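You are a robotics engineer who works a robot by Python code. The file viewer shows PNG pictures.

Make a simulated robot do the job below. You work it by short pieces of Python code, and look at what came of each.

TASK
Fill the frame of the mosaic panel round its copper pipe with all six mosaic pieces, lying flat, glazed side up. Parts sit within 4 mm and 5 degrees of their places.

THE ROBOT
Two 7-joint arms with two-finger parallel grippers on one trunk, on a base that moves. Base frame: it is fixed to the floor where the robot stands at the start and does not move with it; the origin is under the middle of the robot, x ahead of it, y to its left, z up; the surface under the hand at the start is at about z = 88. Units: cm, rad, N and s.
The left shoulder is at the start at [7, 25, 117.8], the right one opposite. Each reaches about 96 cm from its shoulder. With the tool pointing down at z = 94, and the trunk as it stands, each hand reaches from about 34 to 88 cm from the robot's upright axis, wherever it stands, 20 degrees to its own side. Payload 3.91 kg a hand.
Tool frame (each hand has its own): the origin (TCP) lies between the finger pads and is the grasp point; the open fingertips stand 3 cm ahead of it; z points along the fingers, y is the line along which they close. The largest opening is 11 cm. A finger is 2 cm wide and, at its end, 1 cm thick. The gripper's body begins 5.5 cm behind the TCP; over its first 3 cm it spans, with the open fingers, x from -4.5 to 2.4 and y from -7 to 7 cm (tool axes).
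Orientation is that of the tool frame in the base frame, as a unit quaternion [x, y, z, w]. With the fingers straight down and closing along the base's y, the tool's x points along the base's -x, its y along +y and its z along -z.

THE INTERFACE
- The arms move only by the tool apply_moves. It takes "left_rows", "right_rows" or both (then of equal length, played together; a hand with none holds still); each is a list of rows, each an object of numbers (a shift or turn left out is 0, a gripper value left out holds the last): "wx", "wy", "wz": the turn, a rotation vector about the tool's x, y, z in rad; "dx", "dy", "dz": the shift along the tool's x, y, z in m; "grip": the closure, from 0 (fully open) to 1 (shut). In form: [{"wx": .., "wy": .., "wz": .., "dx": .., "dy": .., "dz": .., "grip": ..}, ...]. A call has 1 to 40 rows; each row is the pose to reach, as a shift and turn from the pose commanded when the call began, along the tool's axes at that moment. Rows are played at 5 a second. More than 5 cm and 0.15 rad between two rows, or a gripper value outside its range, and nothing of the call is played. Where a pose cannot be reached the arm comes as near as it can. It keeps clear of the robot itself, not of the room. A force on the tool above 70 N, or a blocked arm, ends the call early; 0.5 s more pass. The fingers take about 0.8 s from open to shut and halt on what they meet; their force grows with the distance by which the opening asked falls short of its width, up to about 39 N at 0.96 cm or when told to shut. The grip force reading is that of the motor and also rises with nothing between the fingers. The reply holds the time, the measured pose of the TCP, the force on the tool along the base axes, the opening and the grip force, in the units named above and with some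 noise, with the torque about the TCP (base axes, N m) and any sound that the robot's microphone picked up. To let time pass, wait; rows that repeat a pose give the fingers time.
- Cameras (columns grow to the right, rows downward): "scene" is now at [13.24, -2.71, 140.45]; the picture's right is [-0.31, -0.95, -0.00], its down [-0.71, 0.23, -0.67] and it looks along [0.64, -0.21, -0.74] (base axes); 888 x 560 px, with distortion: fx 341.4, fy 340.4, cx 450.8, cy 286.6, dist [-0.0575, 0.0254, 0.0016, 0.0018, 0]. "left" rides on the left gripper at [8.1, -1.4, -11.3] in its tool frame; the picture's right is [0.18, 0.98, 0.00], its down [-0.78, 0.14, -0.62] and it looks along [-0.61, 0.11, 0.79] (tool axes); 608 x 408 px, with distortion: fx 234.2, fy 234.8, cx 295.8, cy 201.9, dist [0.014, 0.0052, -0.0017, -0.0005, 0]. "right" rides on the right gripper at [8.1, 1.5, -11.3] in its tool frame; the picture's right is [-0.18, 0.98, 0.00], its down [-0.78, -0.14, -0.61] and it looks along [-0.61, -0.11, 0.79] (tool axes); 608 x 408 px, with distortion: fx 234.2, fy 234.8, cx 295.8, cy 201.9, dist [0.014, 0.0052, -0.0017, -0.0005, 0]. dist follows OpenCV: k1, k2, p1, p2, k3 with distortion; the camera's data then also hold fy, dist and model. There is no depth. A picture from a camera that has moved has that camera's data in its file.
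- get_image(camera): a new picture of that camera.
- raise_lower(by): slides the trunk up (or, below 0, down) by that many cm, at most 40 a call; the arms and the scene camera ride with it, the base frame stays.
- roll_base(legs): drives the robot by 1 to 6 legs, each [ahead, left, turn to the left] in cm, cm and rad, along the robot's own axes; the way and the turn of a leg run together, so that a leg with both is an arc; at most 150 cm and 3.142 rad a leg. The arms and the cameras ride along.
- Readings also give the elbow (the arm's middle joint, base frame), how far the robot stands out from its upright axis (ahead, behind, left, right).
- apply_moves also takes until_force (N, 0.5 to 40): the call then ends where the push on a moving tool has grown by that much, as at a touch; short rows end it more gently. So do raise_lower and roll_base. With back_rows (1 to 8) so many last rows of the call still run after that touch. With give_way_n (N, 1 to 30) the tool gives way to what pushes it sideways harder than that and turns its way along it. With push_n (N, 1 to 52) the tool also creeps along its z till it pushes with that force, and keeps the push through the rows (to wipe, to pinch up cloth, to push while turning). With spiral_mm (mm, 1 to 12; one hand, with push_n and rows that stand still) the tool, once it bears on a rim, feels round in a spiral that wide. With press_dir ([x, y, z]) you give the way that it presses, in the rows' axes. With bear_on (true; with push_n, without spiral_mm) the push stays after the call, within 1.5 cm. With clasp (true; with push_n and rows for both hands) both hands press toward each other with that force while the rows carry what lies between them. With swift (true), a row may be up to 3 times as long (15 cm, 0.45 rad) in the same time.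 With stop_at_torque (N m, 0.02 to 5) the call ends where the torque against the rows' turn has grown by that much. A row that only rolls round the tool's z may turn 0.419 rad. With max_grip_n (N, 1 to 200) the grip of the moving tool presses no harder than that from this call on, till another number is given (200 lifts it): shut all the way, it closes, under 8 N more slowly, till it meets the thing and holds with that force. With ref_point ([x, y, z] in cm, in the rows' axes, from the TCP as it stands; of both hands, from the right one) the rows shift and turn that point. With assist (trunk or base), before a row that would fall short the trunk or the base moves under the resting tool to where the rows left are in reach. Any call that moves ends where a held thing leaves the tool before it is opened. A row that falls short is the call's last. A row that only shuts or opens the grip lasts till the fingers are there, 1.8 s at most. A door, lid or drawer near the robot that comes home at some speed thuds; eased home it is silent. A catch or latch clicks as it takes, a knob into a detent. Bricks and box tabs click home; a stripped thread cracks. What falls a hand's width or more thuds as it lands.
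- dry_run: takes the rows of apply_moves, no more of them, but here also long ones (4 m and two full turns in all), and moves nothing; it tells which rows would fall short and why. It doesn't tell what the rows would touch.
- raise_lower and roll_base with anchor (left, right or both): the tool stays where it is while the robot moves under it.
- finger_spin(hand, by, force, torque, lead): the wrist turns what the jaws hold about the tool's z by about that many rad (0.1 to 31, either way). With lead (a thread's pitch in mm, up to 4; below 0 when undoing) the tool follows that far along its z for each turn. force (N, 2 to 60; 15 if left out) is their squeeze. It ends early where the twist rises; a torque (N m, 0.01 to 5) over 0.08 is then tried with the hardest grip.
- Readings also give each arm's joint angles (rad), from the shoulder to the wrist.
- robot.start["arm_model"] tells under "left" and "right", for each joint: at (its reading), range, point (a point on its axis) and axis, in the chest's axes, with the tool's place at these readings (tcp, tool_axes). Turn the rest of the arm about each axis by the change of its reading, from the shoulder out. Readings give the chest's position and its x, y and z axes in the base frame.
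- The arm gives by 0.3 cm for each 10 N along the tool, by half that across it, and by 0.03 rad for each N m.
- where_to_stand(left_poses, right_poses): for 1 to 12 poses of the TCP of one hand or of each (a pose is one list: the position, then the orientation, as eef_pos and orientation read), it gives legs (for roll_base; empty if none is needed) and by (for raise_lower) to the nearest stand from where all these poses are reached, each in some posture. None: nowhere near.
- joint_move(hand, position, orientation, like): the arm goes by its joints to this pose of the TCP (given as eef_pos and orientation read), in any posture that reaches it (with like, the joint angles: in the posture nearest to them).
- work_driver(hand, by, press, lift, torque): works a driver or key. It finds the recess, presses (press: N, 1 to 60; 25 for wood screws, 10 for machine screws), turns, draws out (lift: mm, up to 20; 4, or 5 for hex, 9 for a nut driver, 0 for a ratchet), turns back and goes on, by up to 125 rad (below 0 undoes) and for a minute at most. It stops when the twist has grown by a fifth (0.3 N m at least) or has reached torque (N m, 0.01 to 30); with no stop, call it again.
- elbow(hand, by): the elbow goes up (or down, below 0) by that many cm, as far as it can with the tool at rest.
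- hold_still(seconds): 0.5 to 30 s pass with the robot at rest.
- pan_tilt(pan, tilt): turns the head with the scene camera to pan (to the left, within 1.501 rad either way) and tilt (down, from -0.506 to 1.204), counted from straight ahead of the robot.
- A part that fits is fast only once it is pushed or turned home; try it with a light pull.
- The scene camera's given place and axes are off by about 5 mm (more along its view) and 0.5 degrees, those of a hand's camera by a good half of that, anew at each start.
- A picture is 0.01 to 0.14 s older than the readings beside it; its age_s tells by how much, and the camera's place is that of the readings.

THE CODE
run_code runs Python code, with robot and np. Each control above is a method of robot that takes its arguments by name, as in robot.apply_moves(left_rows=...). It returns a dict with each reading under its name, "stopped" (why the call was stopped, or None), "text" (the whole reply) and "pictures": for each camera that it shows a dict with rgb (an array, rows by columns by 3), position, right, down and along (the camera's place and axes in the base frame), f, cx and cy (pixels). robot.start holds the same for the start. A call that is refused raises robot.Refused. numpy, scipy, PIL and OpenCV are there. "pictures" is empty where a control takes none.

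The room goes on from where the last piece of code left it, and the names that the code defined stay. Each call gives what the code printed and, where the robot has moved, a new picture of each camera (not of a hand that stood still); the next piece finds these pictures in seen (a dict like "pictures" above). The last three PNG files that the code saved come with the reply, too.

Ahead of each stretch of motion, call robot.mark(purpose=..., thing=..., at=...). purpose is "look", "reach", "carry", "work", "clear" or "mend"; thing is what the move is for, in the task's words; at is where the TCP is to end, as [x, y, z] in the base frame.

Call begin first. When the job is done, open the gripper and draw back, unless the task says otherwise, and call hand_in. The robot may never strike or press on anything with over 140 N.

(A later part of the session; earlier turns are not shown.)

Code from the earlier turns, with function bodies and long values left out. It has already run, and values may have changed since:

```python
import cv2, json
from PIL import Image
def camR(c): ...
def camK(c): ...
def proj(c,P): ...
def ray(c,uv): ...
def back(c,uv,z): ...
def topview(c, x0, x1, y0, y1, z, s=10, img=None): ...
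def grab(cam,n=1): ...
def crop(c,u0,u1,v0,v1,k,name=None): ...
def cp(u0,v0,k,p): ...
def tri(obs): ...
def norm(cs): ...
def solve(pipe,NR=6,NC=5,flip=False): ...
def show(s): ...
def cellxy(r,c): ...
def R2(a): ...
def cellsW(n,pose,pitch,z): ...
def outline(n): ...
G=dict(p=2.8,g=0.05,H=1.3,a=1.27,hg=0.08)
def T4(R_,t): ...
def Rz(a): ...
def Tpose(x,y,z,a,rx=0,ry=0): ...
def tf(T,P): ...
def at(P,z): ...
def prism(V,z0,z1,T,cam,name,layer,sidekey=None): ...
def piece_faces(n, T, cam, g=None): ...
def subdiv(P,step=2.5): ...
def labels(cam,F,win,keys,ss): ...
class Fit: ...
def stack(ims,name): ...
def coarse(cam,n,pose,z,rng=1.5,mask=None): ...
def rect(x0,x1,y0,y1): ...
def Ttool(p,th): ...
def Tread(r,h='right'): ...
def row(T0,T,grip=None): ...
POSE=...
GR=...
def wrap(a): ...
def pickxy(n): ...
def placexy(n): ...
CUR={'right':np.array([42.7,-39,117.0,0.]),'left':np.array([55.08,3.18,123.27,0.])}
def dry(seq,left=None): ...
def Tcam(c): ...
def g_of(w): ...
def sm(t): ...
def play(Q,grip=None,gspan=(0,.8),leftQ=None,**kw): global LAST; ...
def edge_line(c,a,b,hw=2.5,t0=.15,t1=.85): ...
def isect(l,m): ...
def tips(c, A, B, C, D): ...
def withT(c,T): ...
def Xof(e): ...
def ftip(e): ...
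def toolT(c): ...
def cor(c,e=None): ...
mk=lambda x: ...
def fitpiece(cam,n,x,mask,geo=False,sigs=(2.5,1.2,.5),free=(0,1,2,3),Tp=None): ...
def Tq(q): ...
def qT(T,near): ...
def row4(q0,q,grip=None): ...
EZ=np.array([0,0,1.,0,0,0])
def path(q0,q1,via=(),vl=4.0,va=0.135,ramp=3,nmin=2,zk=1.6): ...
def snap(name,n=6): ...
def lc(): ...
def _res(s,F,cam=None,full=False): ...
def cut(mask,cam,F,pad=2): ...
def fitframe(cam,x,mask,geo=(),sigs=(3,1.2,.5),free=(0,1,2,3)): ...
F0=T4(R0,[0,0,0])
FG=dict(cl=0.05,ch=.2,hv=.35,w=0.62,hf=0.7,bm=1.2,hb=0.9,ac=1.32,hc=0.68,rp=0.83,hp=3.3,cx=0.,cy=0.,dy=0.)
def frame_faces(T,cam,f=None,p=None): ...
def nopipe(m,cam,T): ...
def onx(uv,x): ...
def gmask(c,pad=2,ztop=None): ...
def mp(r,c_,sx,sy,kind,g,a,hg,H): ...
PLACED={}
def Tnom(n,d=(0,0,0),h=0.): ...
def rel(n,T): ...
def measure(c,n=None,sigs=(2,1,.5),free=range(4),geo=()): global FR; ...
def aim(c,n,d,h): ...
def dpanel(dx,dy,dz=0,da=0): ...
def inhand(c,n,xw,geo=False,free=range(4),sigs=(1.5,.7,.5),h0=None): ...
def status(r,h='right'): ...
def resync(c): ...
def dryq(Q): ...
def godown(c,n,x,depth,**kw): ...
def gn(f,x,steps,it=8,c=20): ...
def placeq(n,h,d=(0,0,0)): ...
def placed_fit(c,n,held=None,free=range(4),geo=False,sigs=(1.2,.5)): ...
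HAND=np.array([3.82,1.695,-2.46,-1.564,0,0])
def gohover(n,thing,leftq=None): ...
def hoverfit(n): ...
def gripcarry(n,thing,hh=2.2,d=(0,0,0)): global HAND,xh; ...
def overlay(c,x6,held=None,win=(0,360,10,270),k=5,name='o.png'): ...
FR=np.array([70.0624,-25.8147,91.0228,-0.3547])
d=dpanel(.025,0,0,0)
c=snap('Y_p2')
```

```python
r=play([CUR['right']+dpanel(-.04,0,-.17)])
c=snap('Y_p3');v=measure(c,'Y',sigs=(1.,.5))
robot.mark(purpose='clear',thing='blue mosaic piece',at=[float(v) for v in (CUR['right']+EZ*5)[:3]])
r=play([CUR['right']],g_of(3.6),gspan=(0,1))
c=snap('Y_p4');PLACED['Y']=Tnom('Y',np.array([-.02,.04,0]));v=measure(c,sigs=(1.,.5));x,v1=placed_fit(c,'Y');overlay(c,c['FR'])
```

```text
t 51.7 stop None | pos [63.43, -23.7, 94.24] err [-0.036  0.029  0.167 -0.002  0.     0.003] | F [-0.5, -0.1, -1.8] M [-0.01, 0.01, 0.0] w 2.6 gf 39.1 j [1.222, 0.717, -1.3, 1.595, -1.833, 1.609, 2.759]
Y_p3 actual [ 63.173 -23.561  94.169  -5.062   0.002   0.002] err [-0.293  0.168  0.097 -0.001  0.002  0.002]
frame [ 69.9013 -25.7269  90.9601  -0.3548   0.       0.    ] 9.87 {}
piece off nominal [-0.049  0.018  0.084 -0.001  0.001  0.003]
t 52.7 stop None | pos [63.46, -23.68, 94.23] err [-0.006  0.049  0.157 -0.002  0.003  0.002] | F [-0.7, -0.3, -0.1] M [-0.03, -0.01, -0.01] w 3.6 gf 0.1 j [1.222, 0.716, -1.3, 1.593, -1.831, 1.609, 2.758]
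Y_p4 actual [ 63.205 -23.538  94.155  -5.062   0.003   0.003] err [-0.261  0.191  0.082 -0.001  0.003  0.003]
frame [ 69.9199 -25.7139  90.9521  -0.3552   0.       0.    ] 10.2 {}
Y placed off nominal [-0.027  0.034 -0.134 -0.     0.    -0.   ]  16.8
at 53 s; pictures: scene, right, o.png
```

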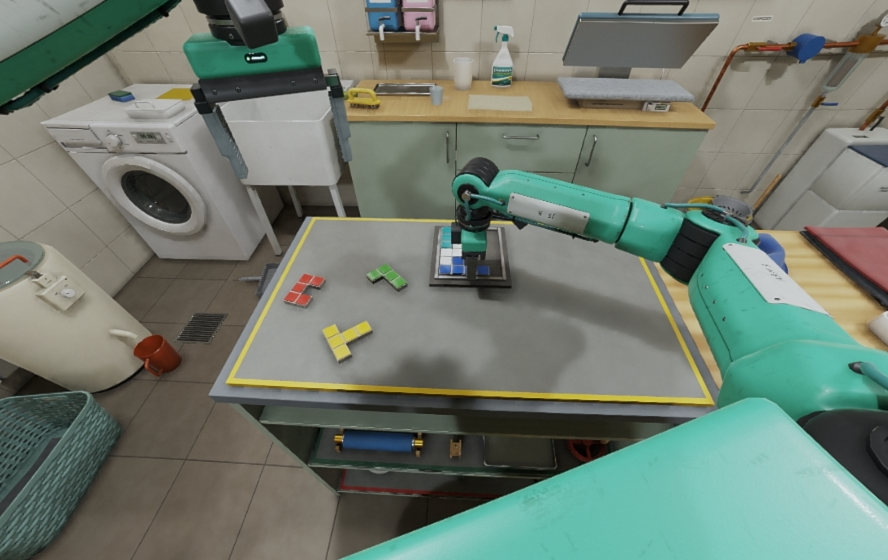

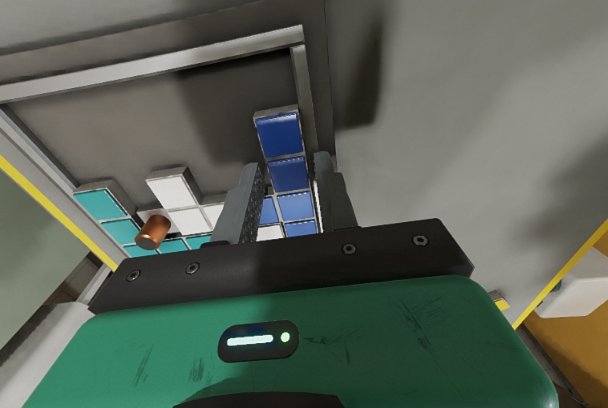

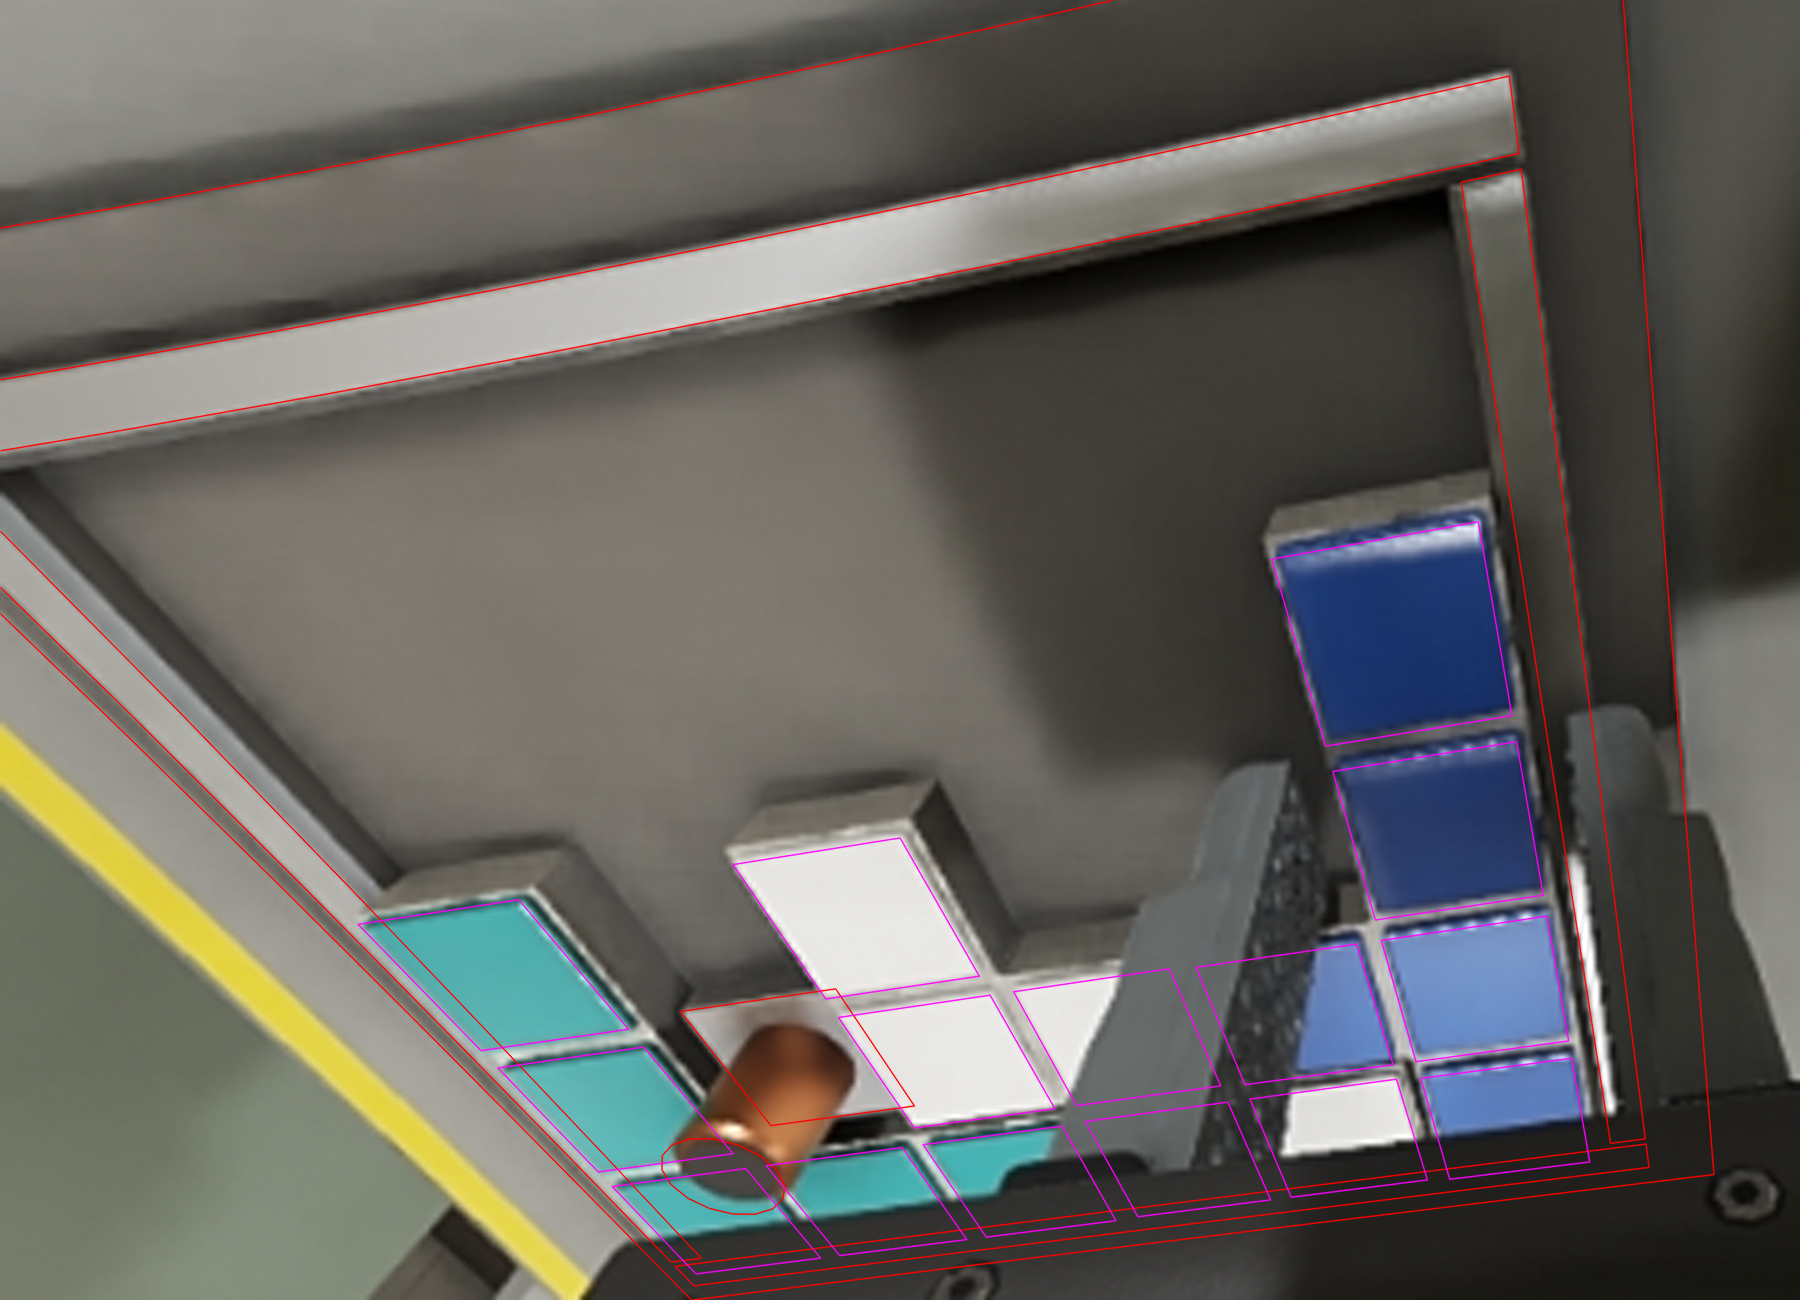

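```python
G['H']=1.22;PLACED={k:Tnom(k,np.array(d)) for k,d in dict(W=(0,0,.002),V=(.03,.03,0),Y=(-.03,.02,0)).items()}
POSE['T']=np.array([55.0,5.4,-2.867]);POSE['L']=np.array([68.9,-5.9,.403]);POSE['U']=np.array([70.7,12.6,2.543])
a,ta=pickxy('T');tgt=np.array([*a,96.0,ta,0,0]);q0=CUR['right'];print(tgt.round(2))
v1=q0+EZ*4.5;v2=q0+(tgt-q0)*.25;v2[2]=99.3;v3=q0+(tgt-q0)*.6;v3[2]=99
Q=path(q0,tgt,[v1,v2,v3])
QL=path(CUR['left'],[46,40,126,0,0,0],vl=3.5);print(len(Q),len(QL));QL=np.vstack([QL,np.repeat(QL[-1:],len(Q)-len(QL),0)])
t=robot.dry_run(right_rows=[row4(CUR['right'],q) for q in Q],left_rows=[row4(CUR['left'],q) for q in QL])['text'];print(t)
seq=[]
for n in 'TLU':
    a_,ta_=pickxy(n);b_,tb_=placexy(n);seq+=[[*a_,99,ta_,0,0],[*a_,92.7,ta_,0,0],[*a_,99,ta_,0,0],[*b_,99,tb_,0,0],[*b_,94,tb_,0,0],[*b_,99,tb_,0,0]]
print(dry([v1]+seq,QL[-1]))
```

```text
[51.71  6.22 96.   -2.87  0.    0.  ]
22 14
every row is in reach
(22, 'every row is in reach')
at 53 s; pictures: scene
```

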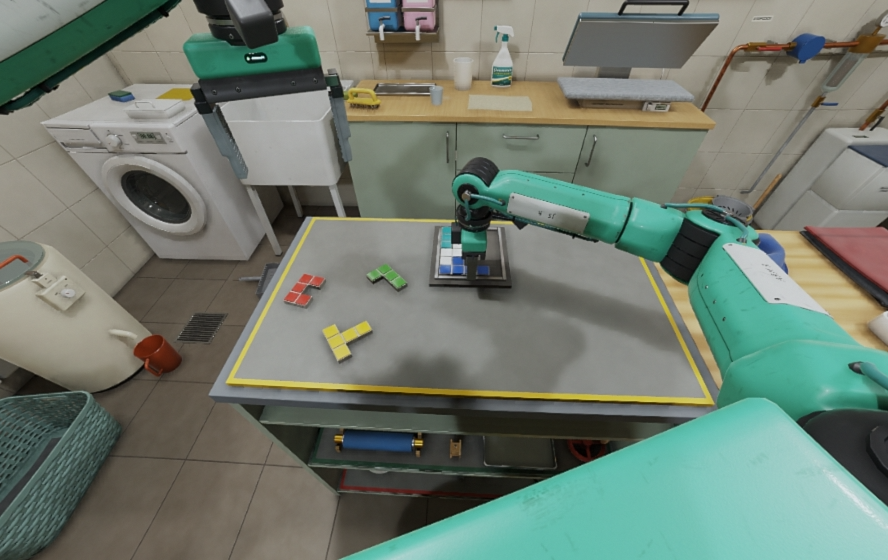

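```python
robot.mark(purpose='reach',thing='yellow mosaic piece',at=[float(a[0]),float(a[1]),92.8])
play(Q,g_of(4.8),gspan=(.4,.9),leftQ=QL)
c,xT=hoverfit('T')
```

```text
t 58.2 stop None | pos [51.64, 6.15, 96.15] err [-0.075 -0.07   0.15  -0.002  0.004 -0.001] | F [0.0, -1.1, 0.2] M [0.01, -0.03, 0.02] w 4.88 gf 0.1 j [1.339, 0.19, -1.494, 1.674, -1.799, 1.621, 1.196]
T_h actual [51.666  5.968 96.192 -2.869  0.001 -0.003] err [-0.049 -0.252  0.192 -0.002  0.001 -0.003]
[54.724  5.229 90.373 -2.869  0.     0.     0.07   1.22   1.215  0.19 ] 10.860645124235136
at 58 s; pictures: scene, right, left, a3.png
```

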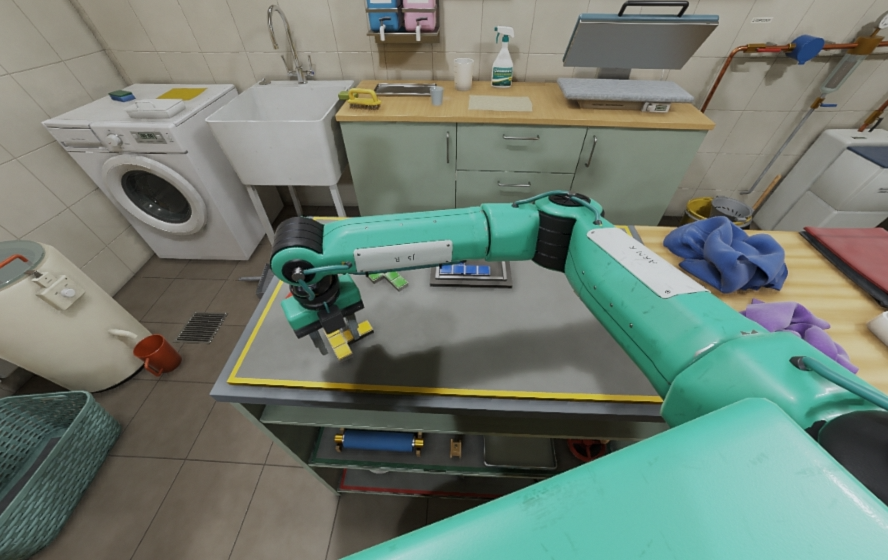

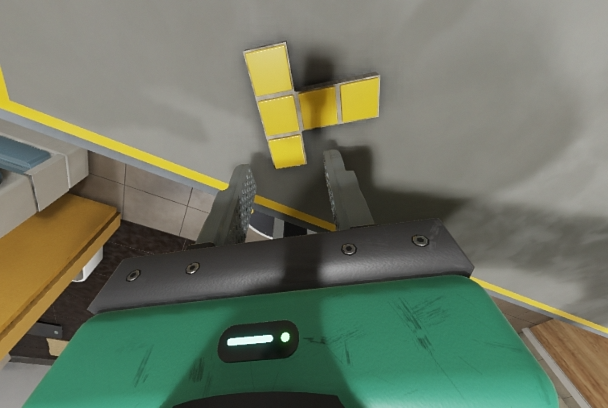

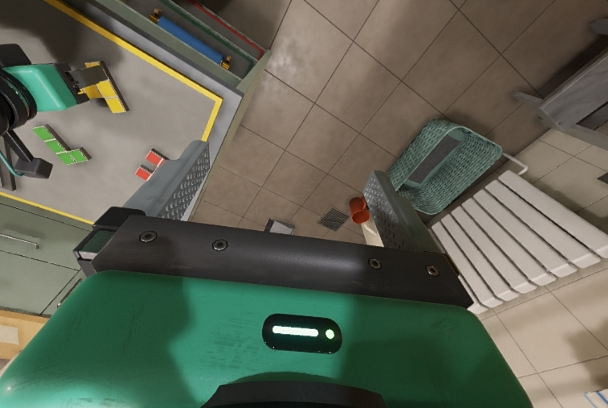

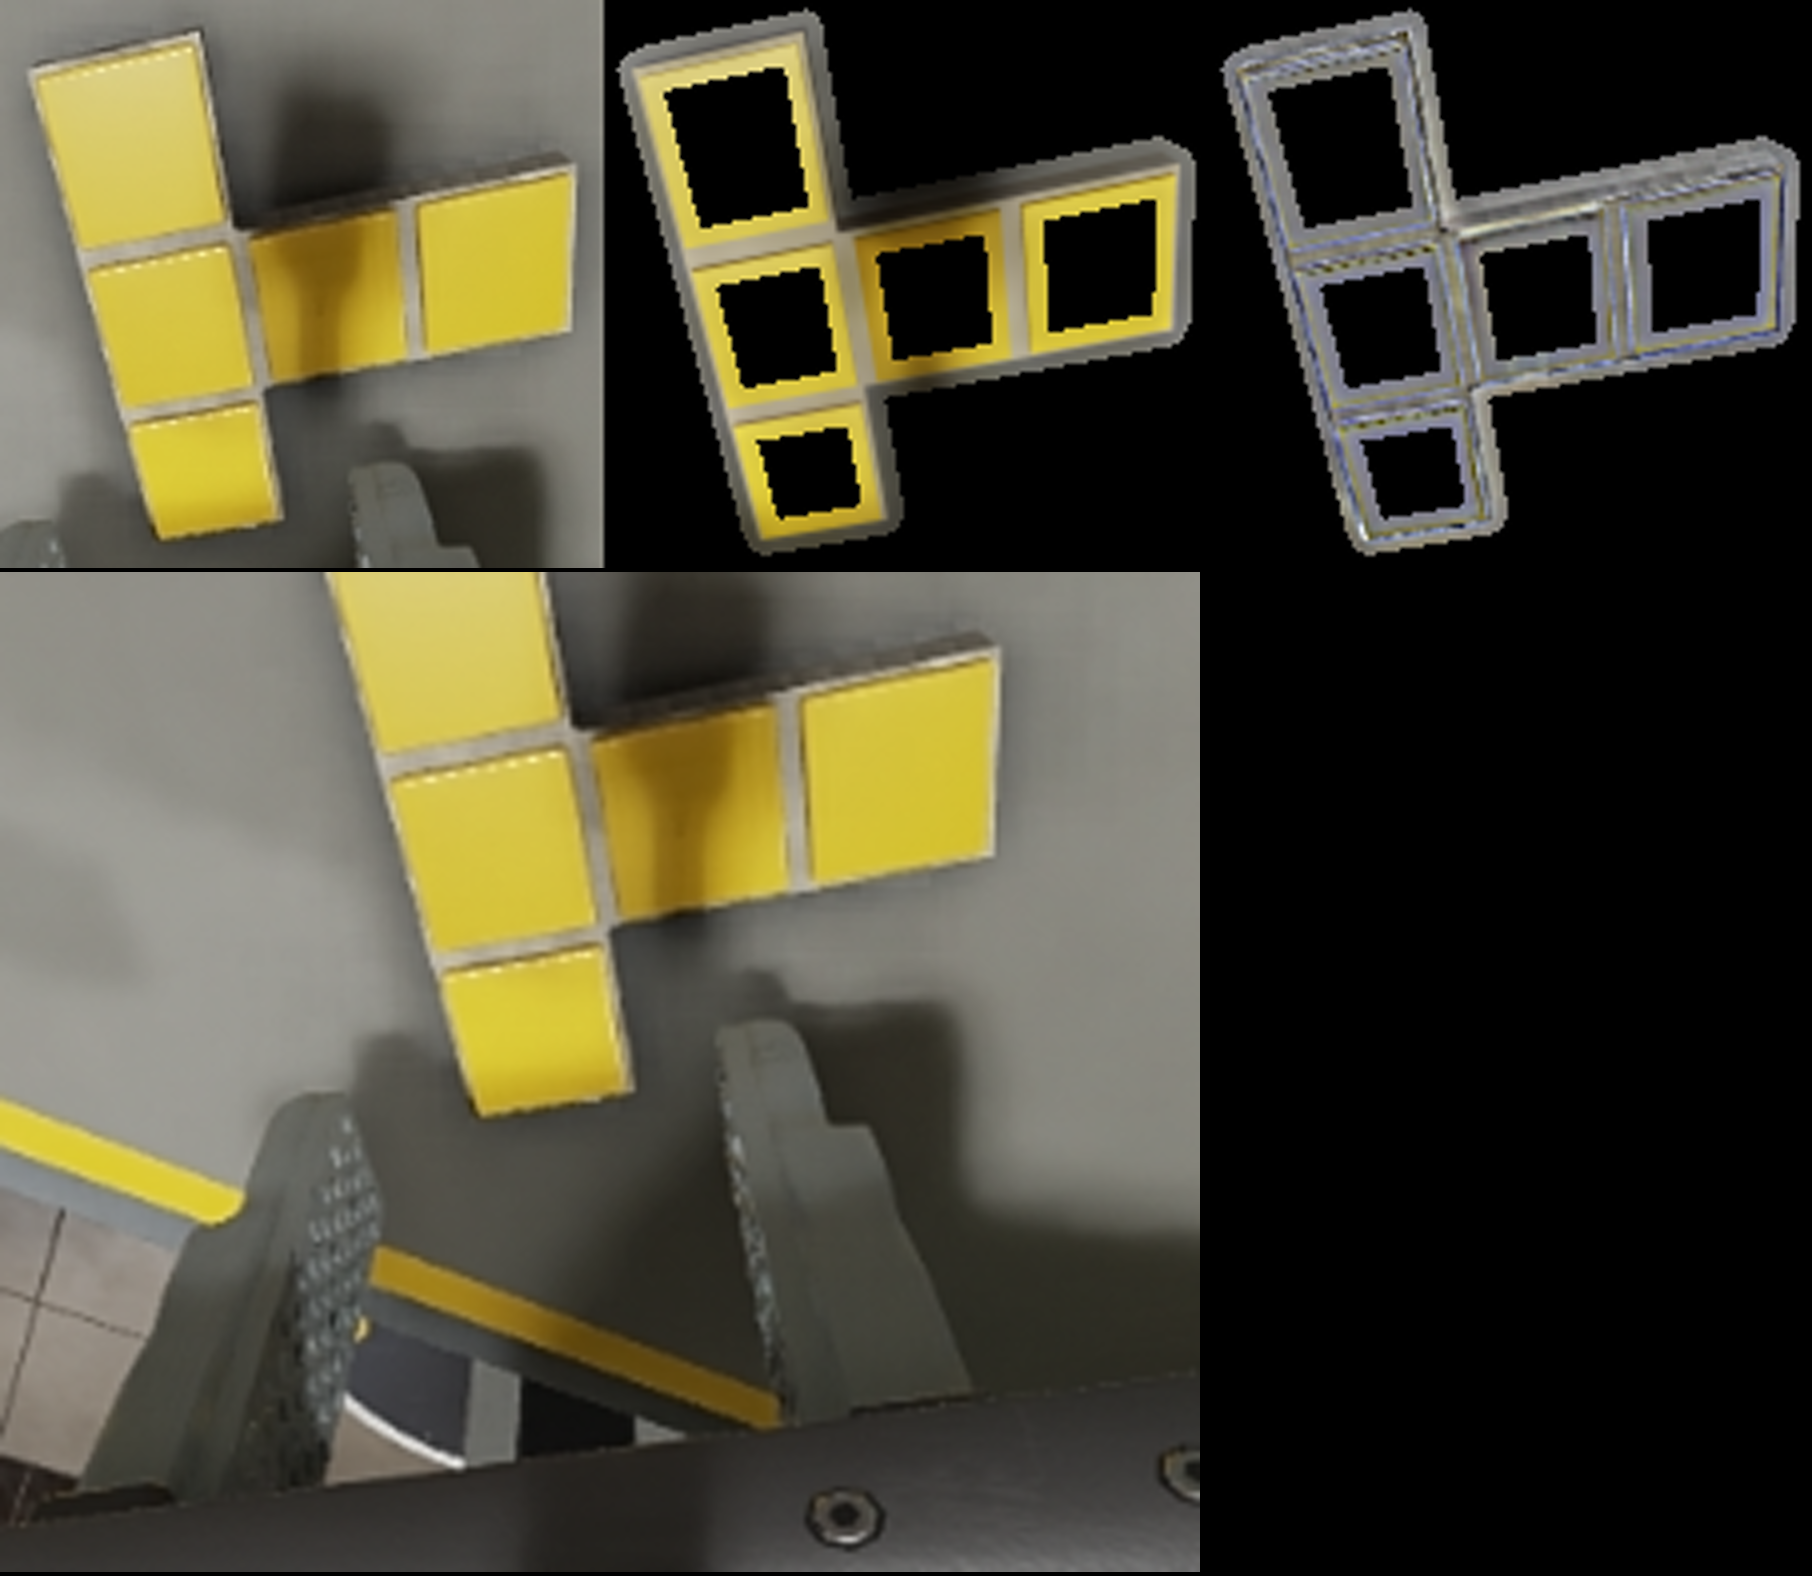

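```python
GR['T']=((2.93,4),0,1)
godown(c,'T',xT,.46)
c=snap('T_g0');xh,v=inhand(c,'T',xT);stack([v],'a5.png')
```

```text
delta [-0.279  0.074 -3.278 -0.003 -0.     0.002]
t 59.5 stop None | pos [51.48, 6.24, 92.72] err [ 0.045 -0.053 -0.002  0.001  0.005 -0.003] | F [0.0, -0.2, 0.3] M [0.0, -0.03, 0.02] w 4.88 gf 0.0 j [1.297, 0.188, -1.529, 1.662, -1.843, 1.58, 1.192]
T_g0 actual [51.503  6.079 92.886 -2.869  0.001 -0.004] err [ 0.068 -0.215  0.164  0.001  0.002 -0.005]
in hand [-2.979  1.636 -2.546  0.     0.     0.     0.07   1.22   1.215  0.19 ] 12.5 grasp pt [ 0.017 -0.044 -2.546]
at 60 s; pictures: scene, right
```

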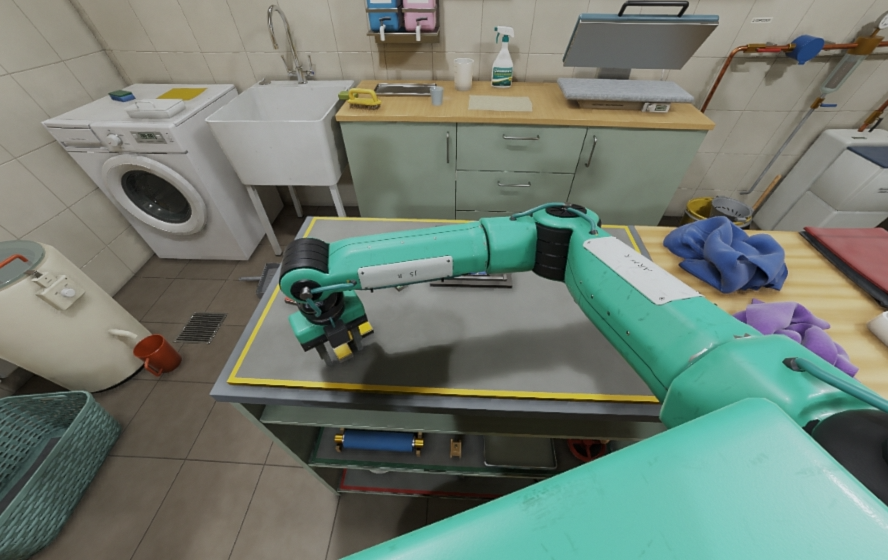

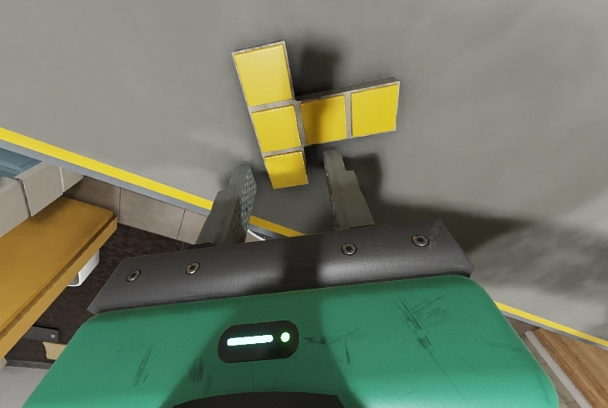

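```python
FR=np.array([70.15,-25.95,90.85,-.353])
c=gripcarry('T','yellow mosaic piece');overlay(c,c['FR'],'T',win=(170,608,0,260),k=4)
```

```text
t 60.4 stop None | pos [51.49, 6.28, 92.71] err [ 0.055 -0.013 -0.012 -0.001  0.    -0.002] | F [0.5, 0.3, -0.2] M [0.0, -0.02, -0.03] w 2.59 gf 39.0 j [1.297, 0.187, -1.529, 1.658, -1.841, 1.581, 1.19]
T_g1 actual [51.428  6.114 92.741 -2.869 -0.001  0.   ] err [-0.008 -0.179  0.019  0.001 -0.    -0.001]
in hand [-3.005  1.67  -2.553 -0.001  0.     0.     0.07   1.22   1.215  0.19 ] 12.1 grasp pt [-0.011 -0.014 -2.553]
[ 67.1  -30.78  96.13  -0.35   0.     0.  ]
24 every row is in reach
t 65.5 stop None | pos [67.04, -30.73, 96.16] err [-0.06   0.049  0.027 -0.004 -0.004 -0.001] | F [0.1, 0.0, -0.6] M [-0.01, 0.01, -0.01] w 2.59 gf 38.4 j [1.433, 0.789, -1.543, 1.452, -1.667, 1.487, -2.117]
T_p0 actual [ 67.024 -30.734  96.207  -0.356  -0.004  -0.002] err [-0.075  0.045  0.075 -0.004 -0.004 -0.002]
in hand [-3.036  1.703 -2.497 -0.007  0.     0.     0.07   1.22   1.215  0.19 ] 17.8 grasp pt [-0.051  0.004 -2.497]
frame [ 70.1515 -25.9999  90.8871  -0.3554   0.       0.    ] 8.44 {}
piece off nominal [-0.096  0.074  2.25  -0.005 -0.003 -0.003]
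at 66 s; pictures: scene, right, b9.png, o.png
```

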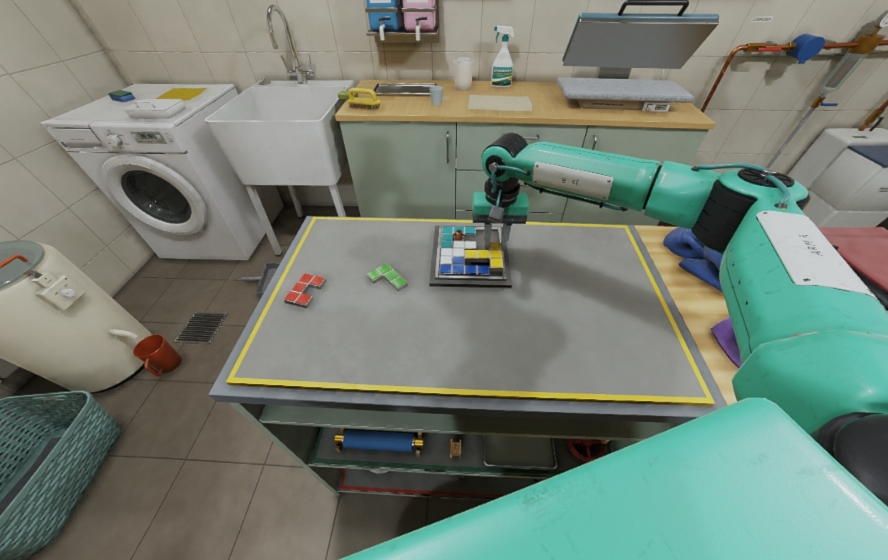

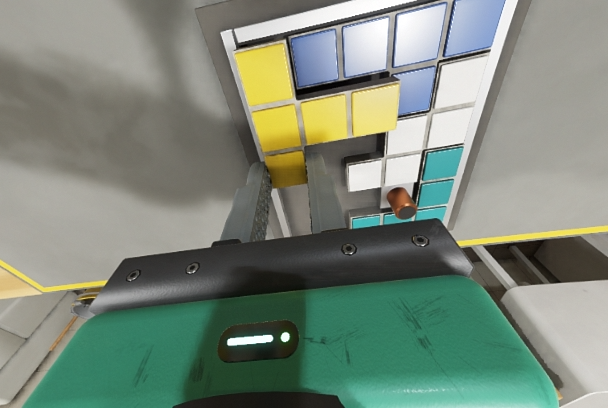

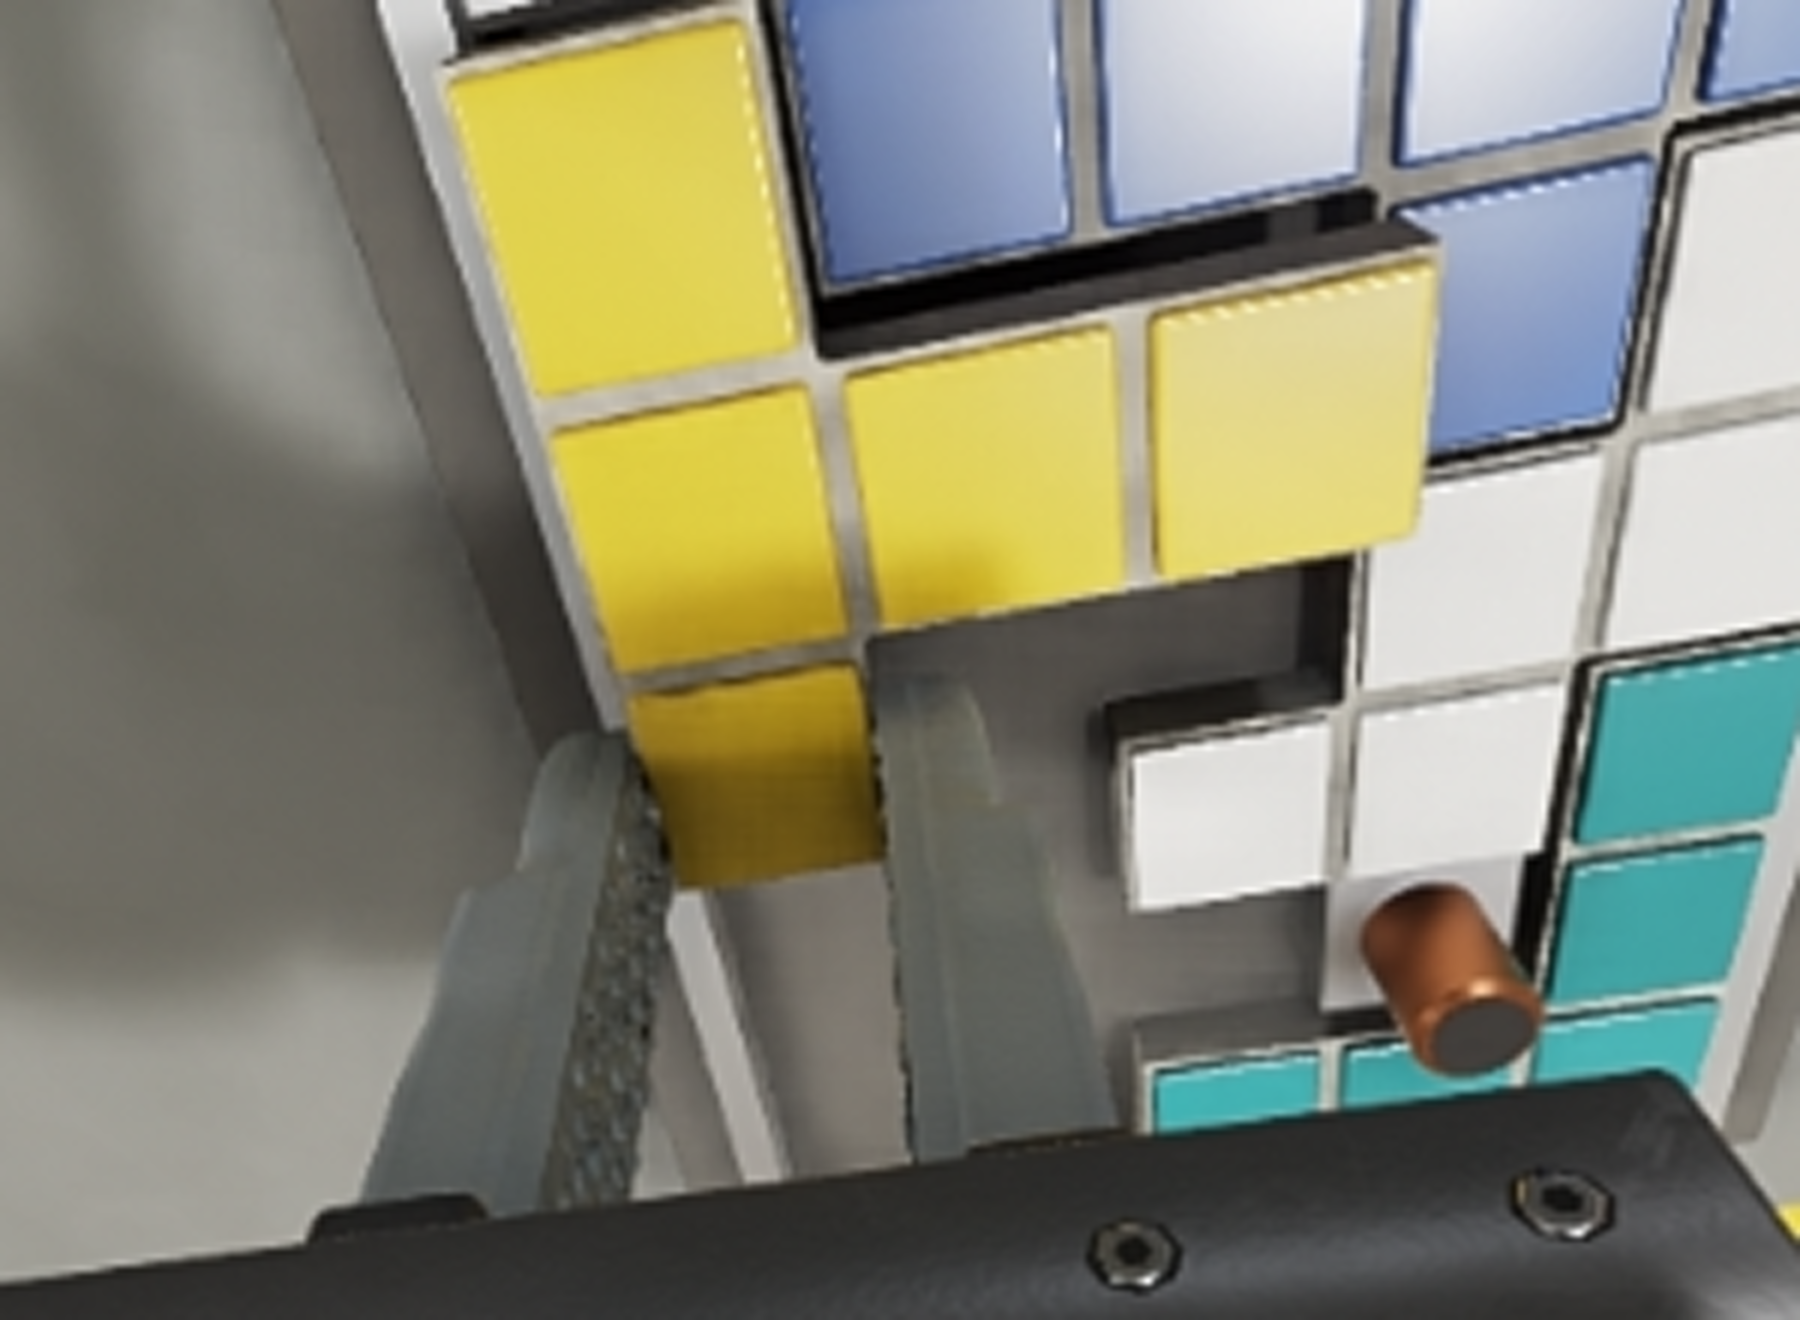

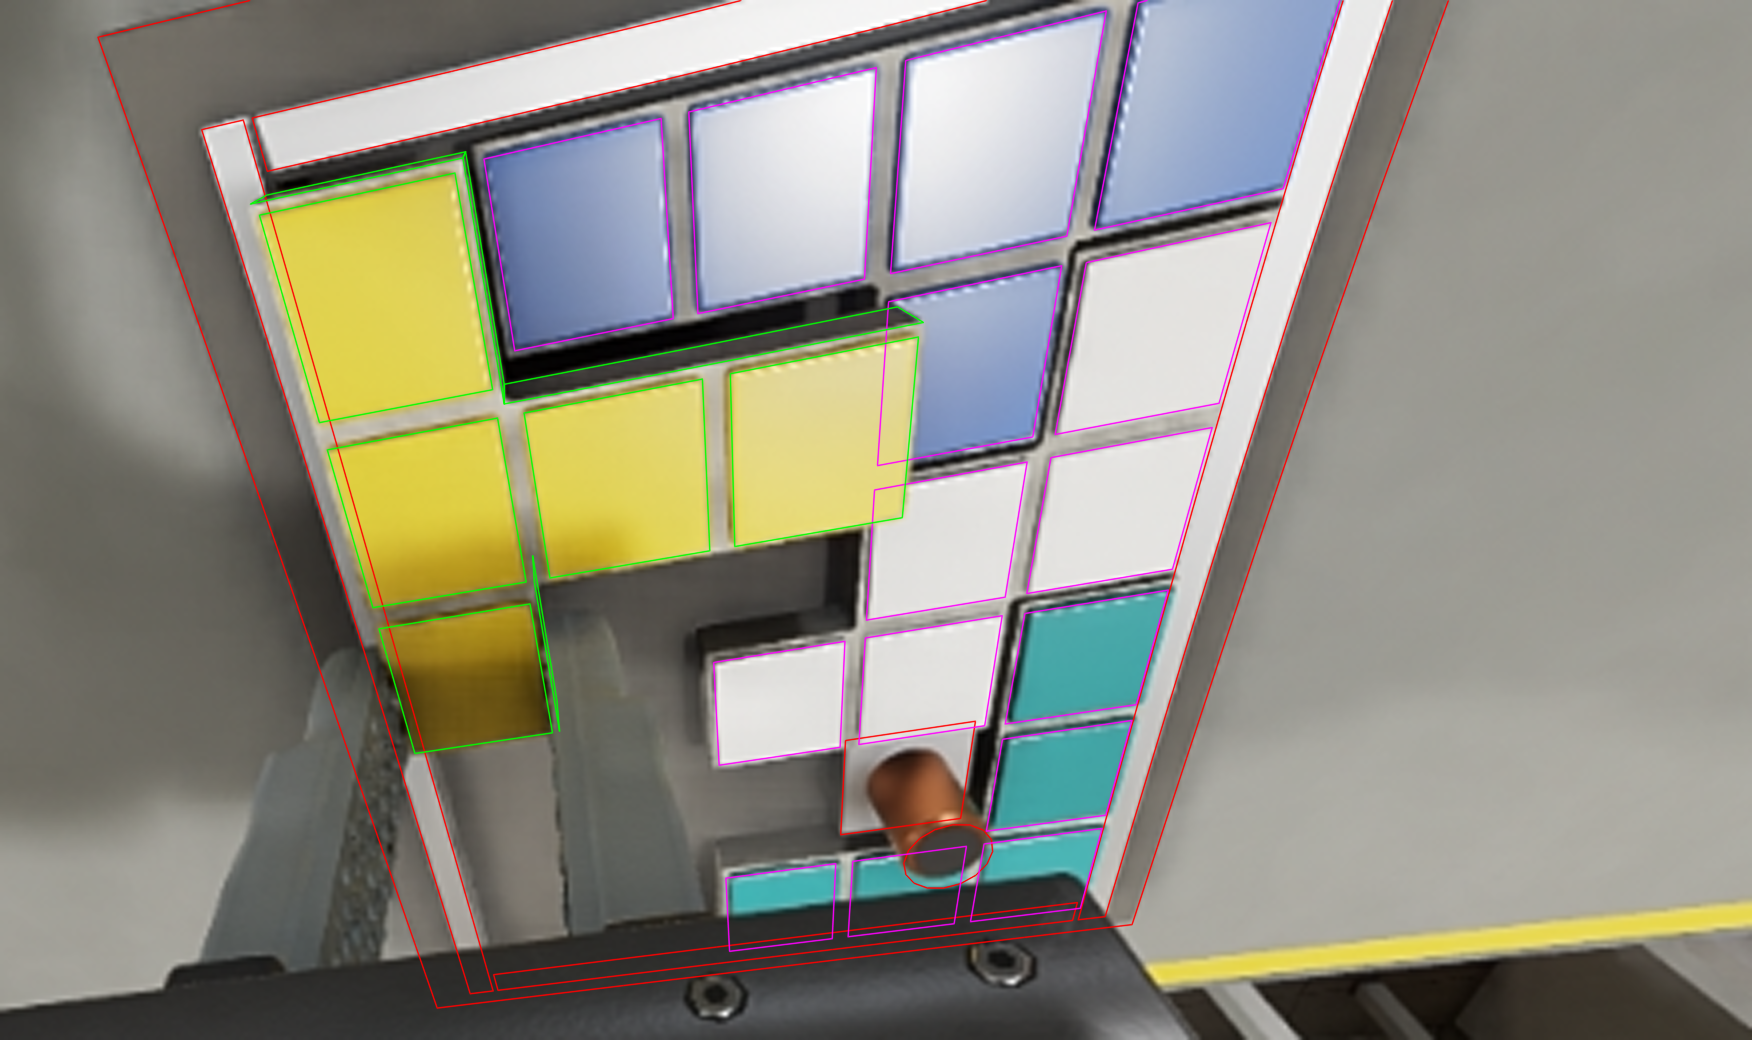

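```python
FG['hp']=3.05;HAND=np.array([-3.01,1.674,-2.545,-.002,0,0])
d=dpanel(.06,-.08,0,.003)
r=play([CUR['right']+d-EZ*z for z in(.25,.6,.8)])
c=snap('T_p1');v=measure(c,'T',sigs=(1.5,.5));overlay(c,c['FR'],'T',win=(170,608,0,260),k=4)
```

```text
t 66.4 stop None | pos [66.91, -30.88, 95.37] err [-0.218 -0.005  0.037 -0.003  0.002 -0.   ] | F [1.3, -0.3, -1.2] M [-0.03, -0.05, -0.03] w 2.59 gf 38.8 j [1.421, 0.789, -1.545, 1.445, -1.667, 1.473, -2.131]
T_p1 actual [ 67.141 -30.863  95.297  -0.351   0.001   0.004] err [ 0.013  0.012 -0.036 -0.002  0.001  0.004]
frame [ 70.2659 -25.9515  90.8233  -0.3562   0.       0.    ] 9.07 {}
piece off nominal [-0.044 -0.116  1.41   0.003 -0.001  0.004]
at 66 s; pictures: scene, right, o.png
```

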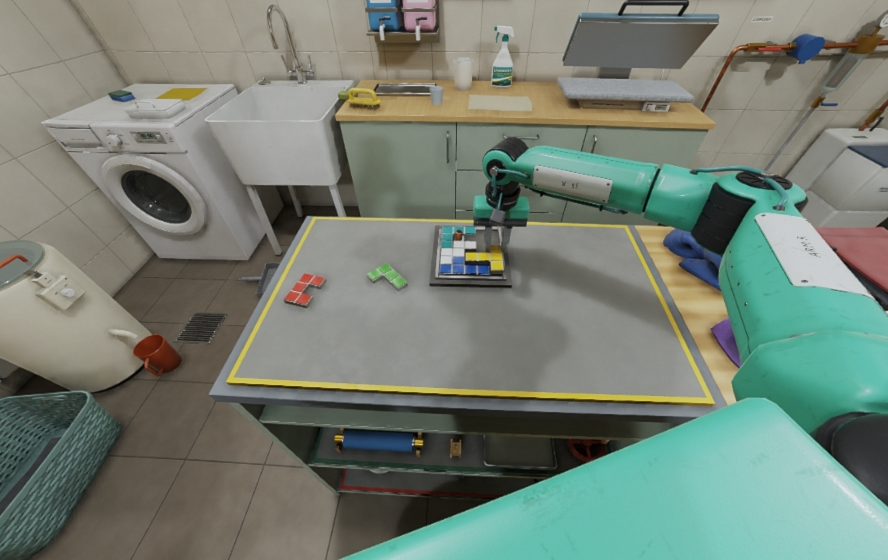

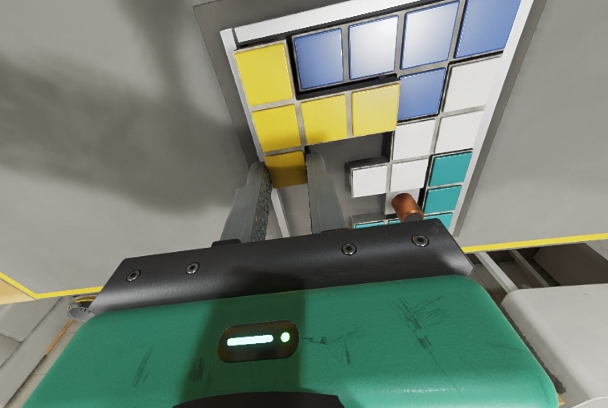

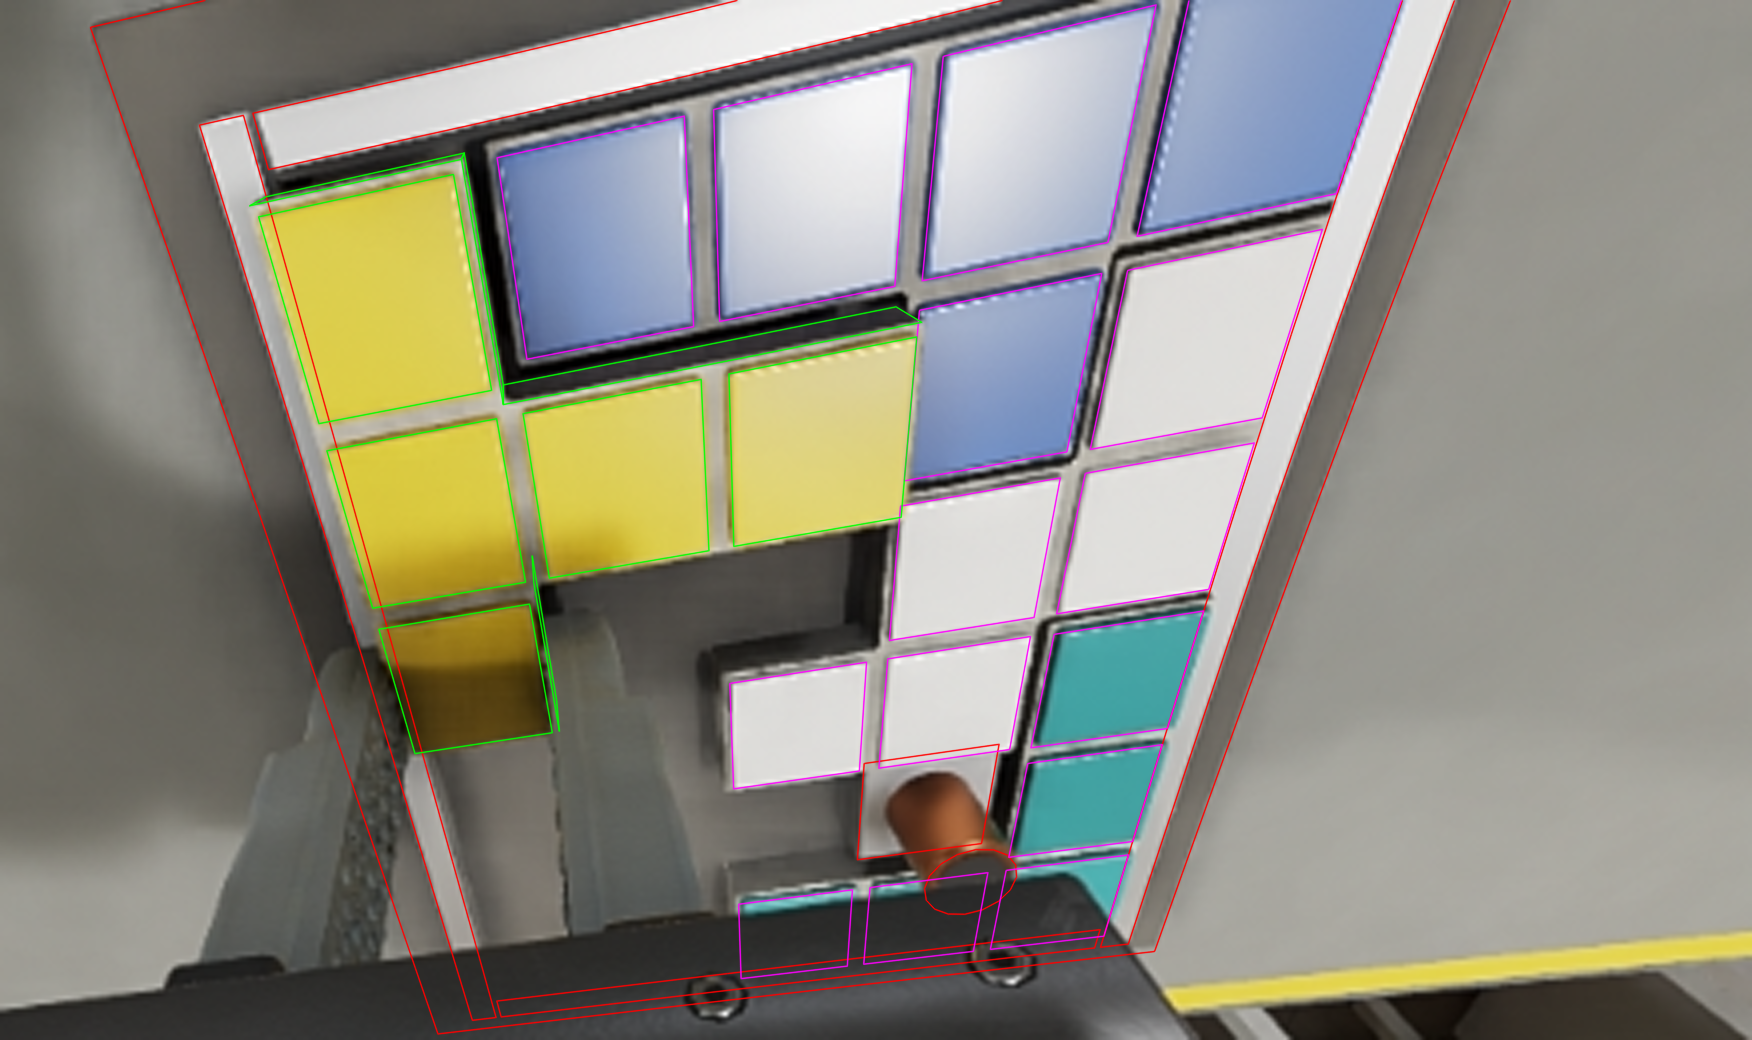

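```python
d=dpanel(.0,.085,0,-.002)
r=play([CUR['right']+d-EZ*z for z in(.2,.55,.9,1.2,1.35)],until_force=6)
c=snap('T_p2');v=measure(c,'T',sigs=(1.5,.5));crop(c,190,550,0,260,5,'b9.png');
```

```text
t 67.7 stop None | pos [67.07, -30.96, 94.1] err [-0.088 -0.165  0.117 -0.001  0.002 -0.   ] | F [0.4, -0.7, 1.0] M [0.0, -0.05, -0.02] w 2.59 gf 38.7 j [1.403, 0.782, -1.55, 1.431, -1.676, 1.457, -2.136]
T_p2 actual [ 67.221 -30.847  94.252  -0.351   0.      0.005] err [ 0.064 -0.052  0.27  -0.     0.     0.005]
frame [ 70.2568 -25.9451  91.0053  -0.3559   0.       0.    ] 8.82 {}
piece off nominal [ 0.032 -0.078  0.184  0.003 -0.001  0.005]
at 68 s; pictures: scene, right, b9.png
```

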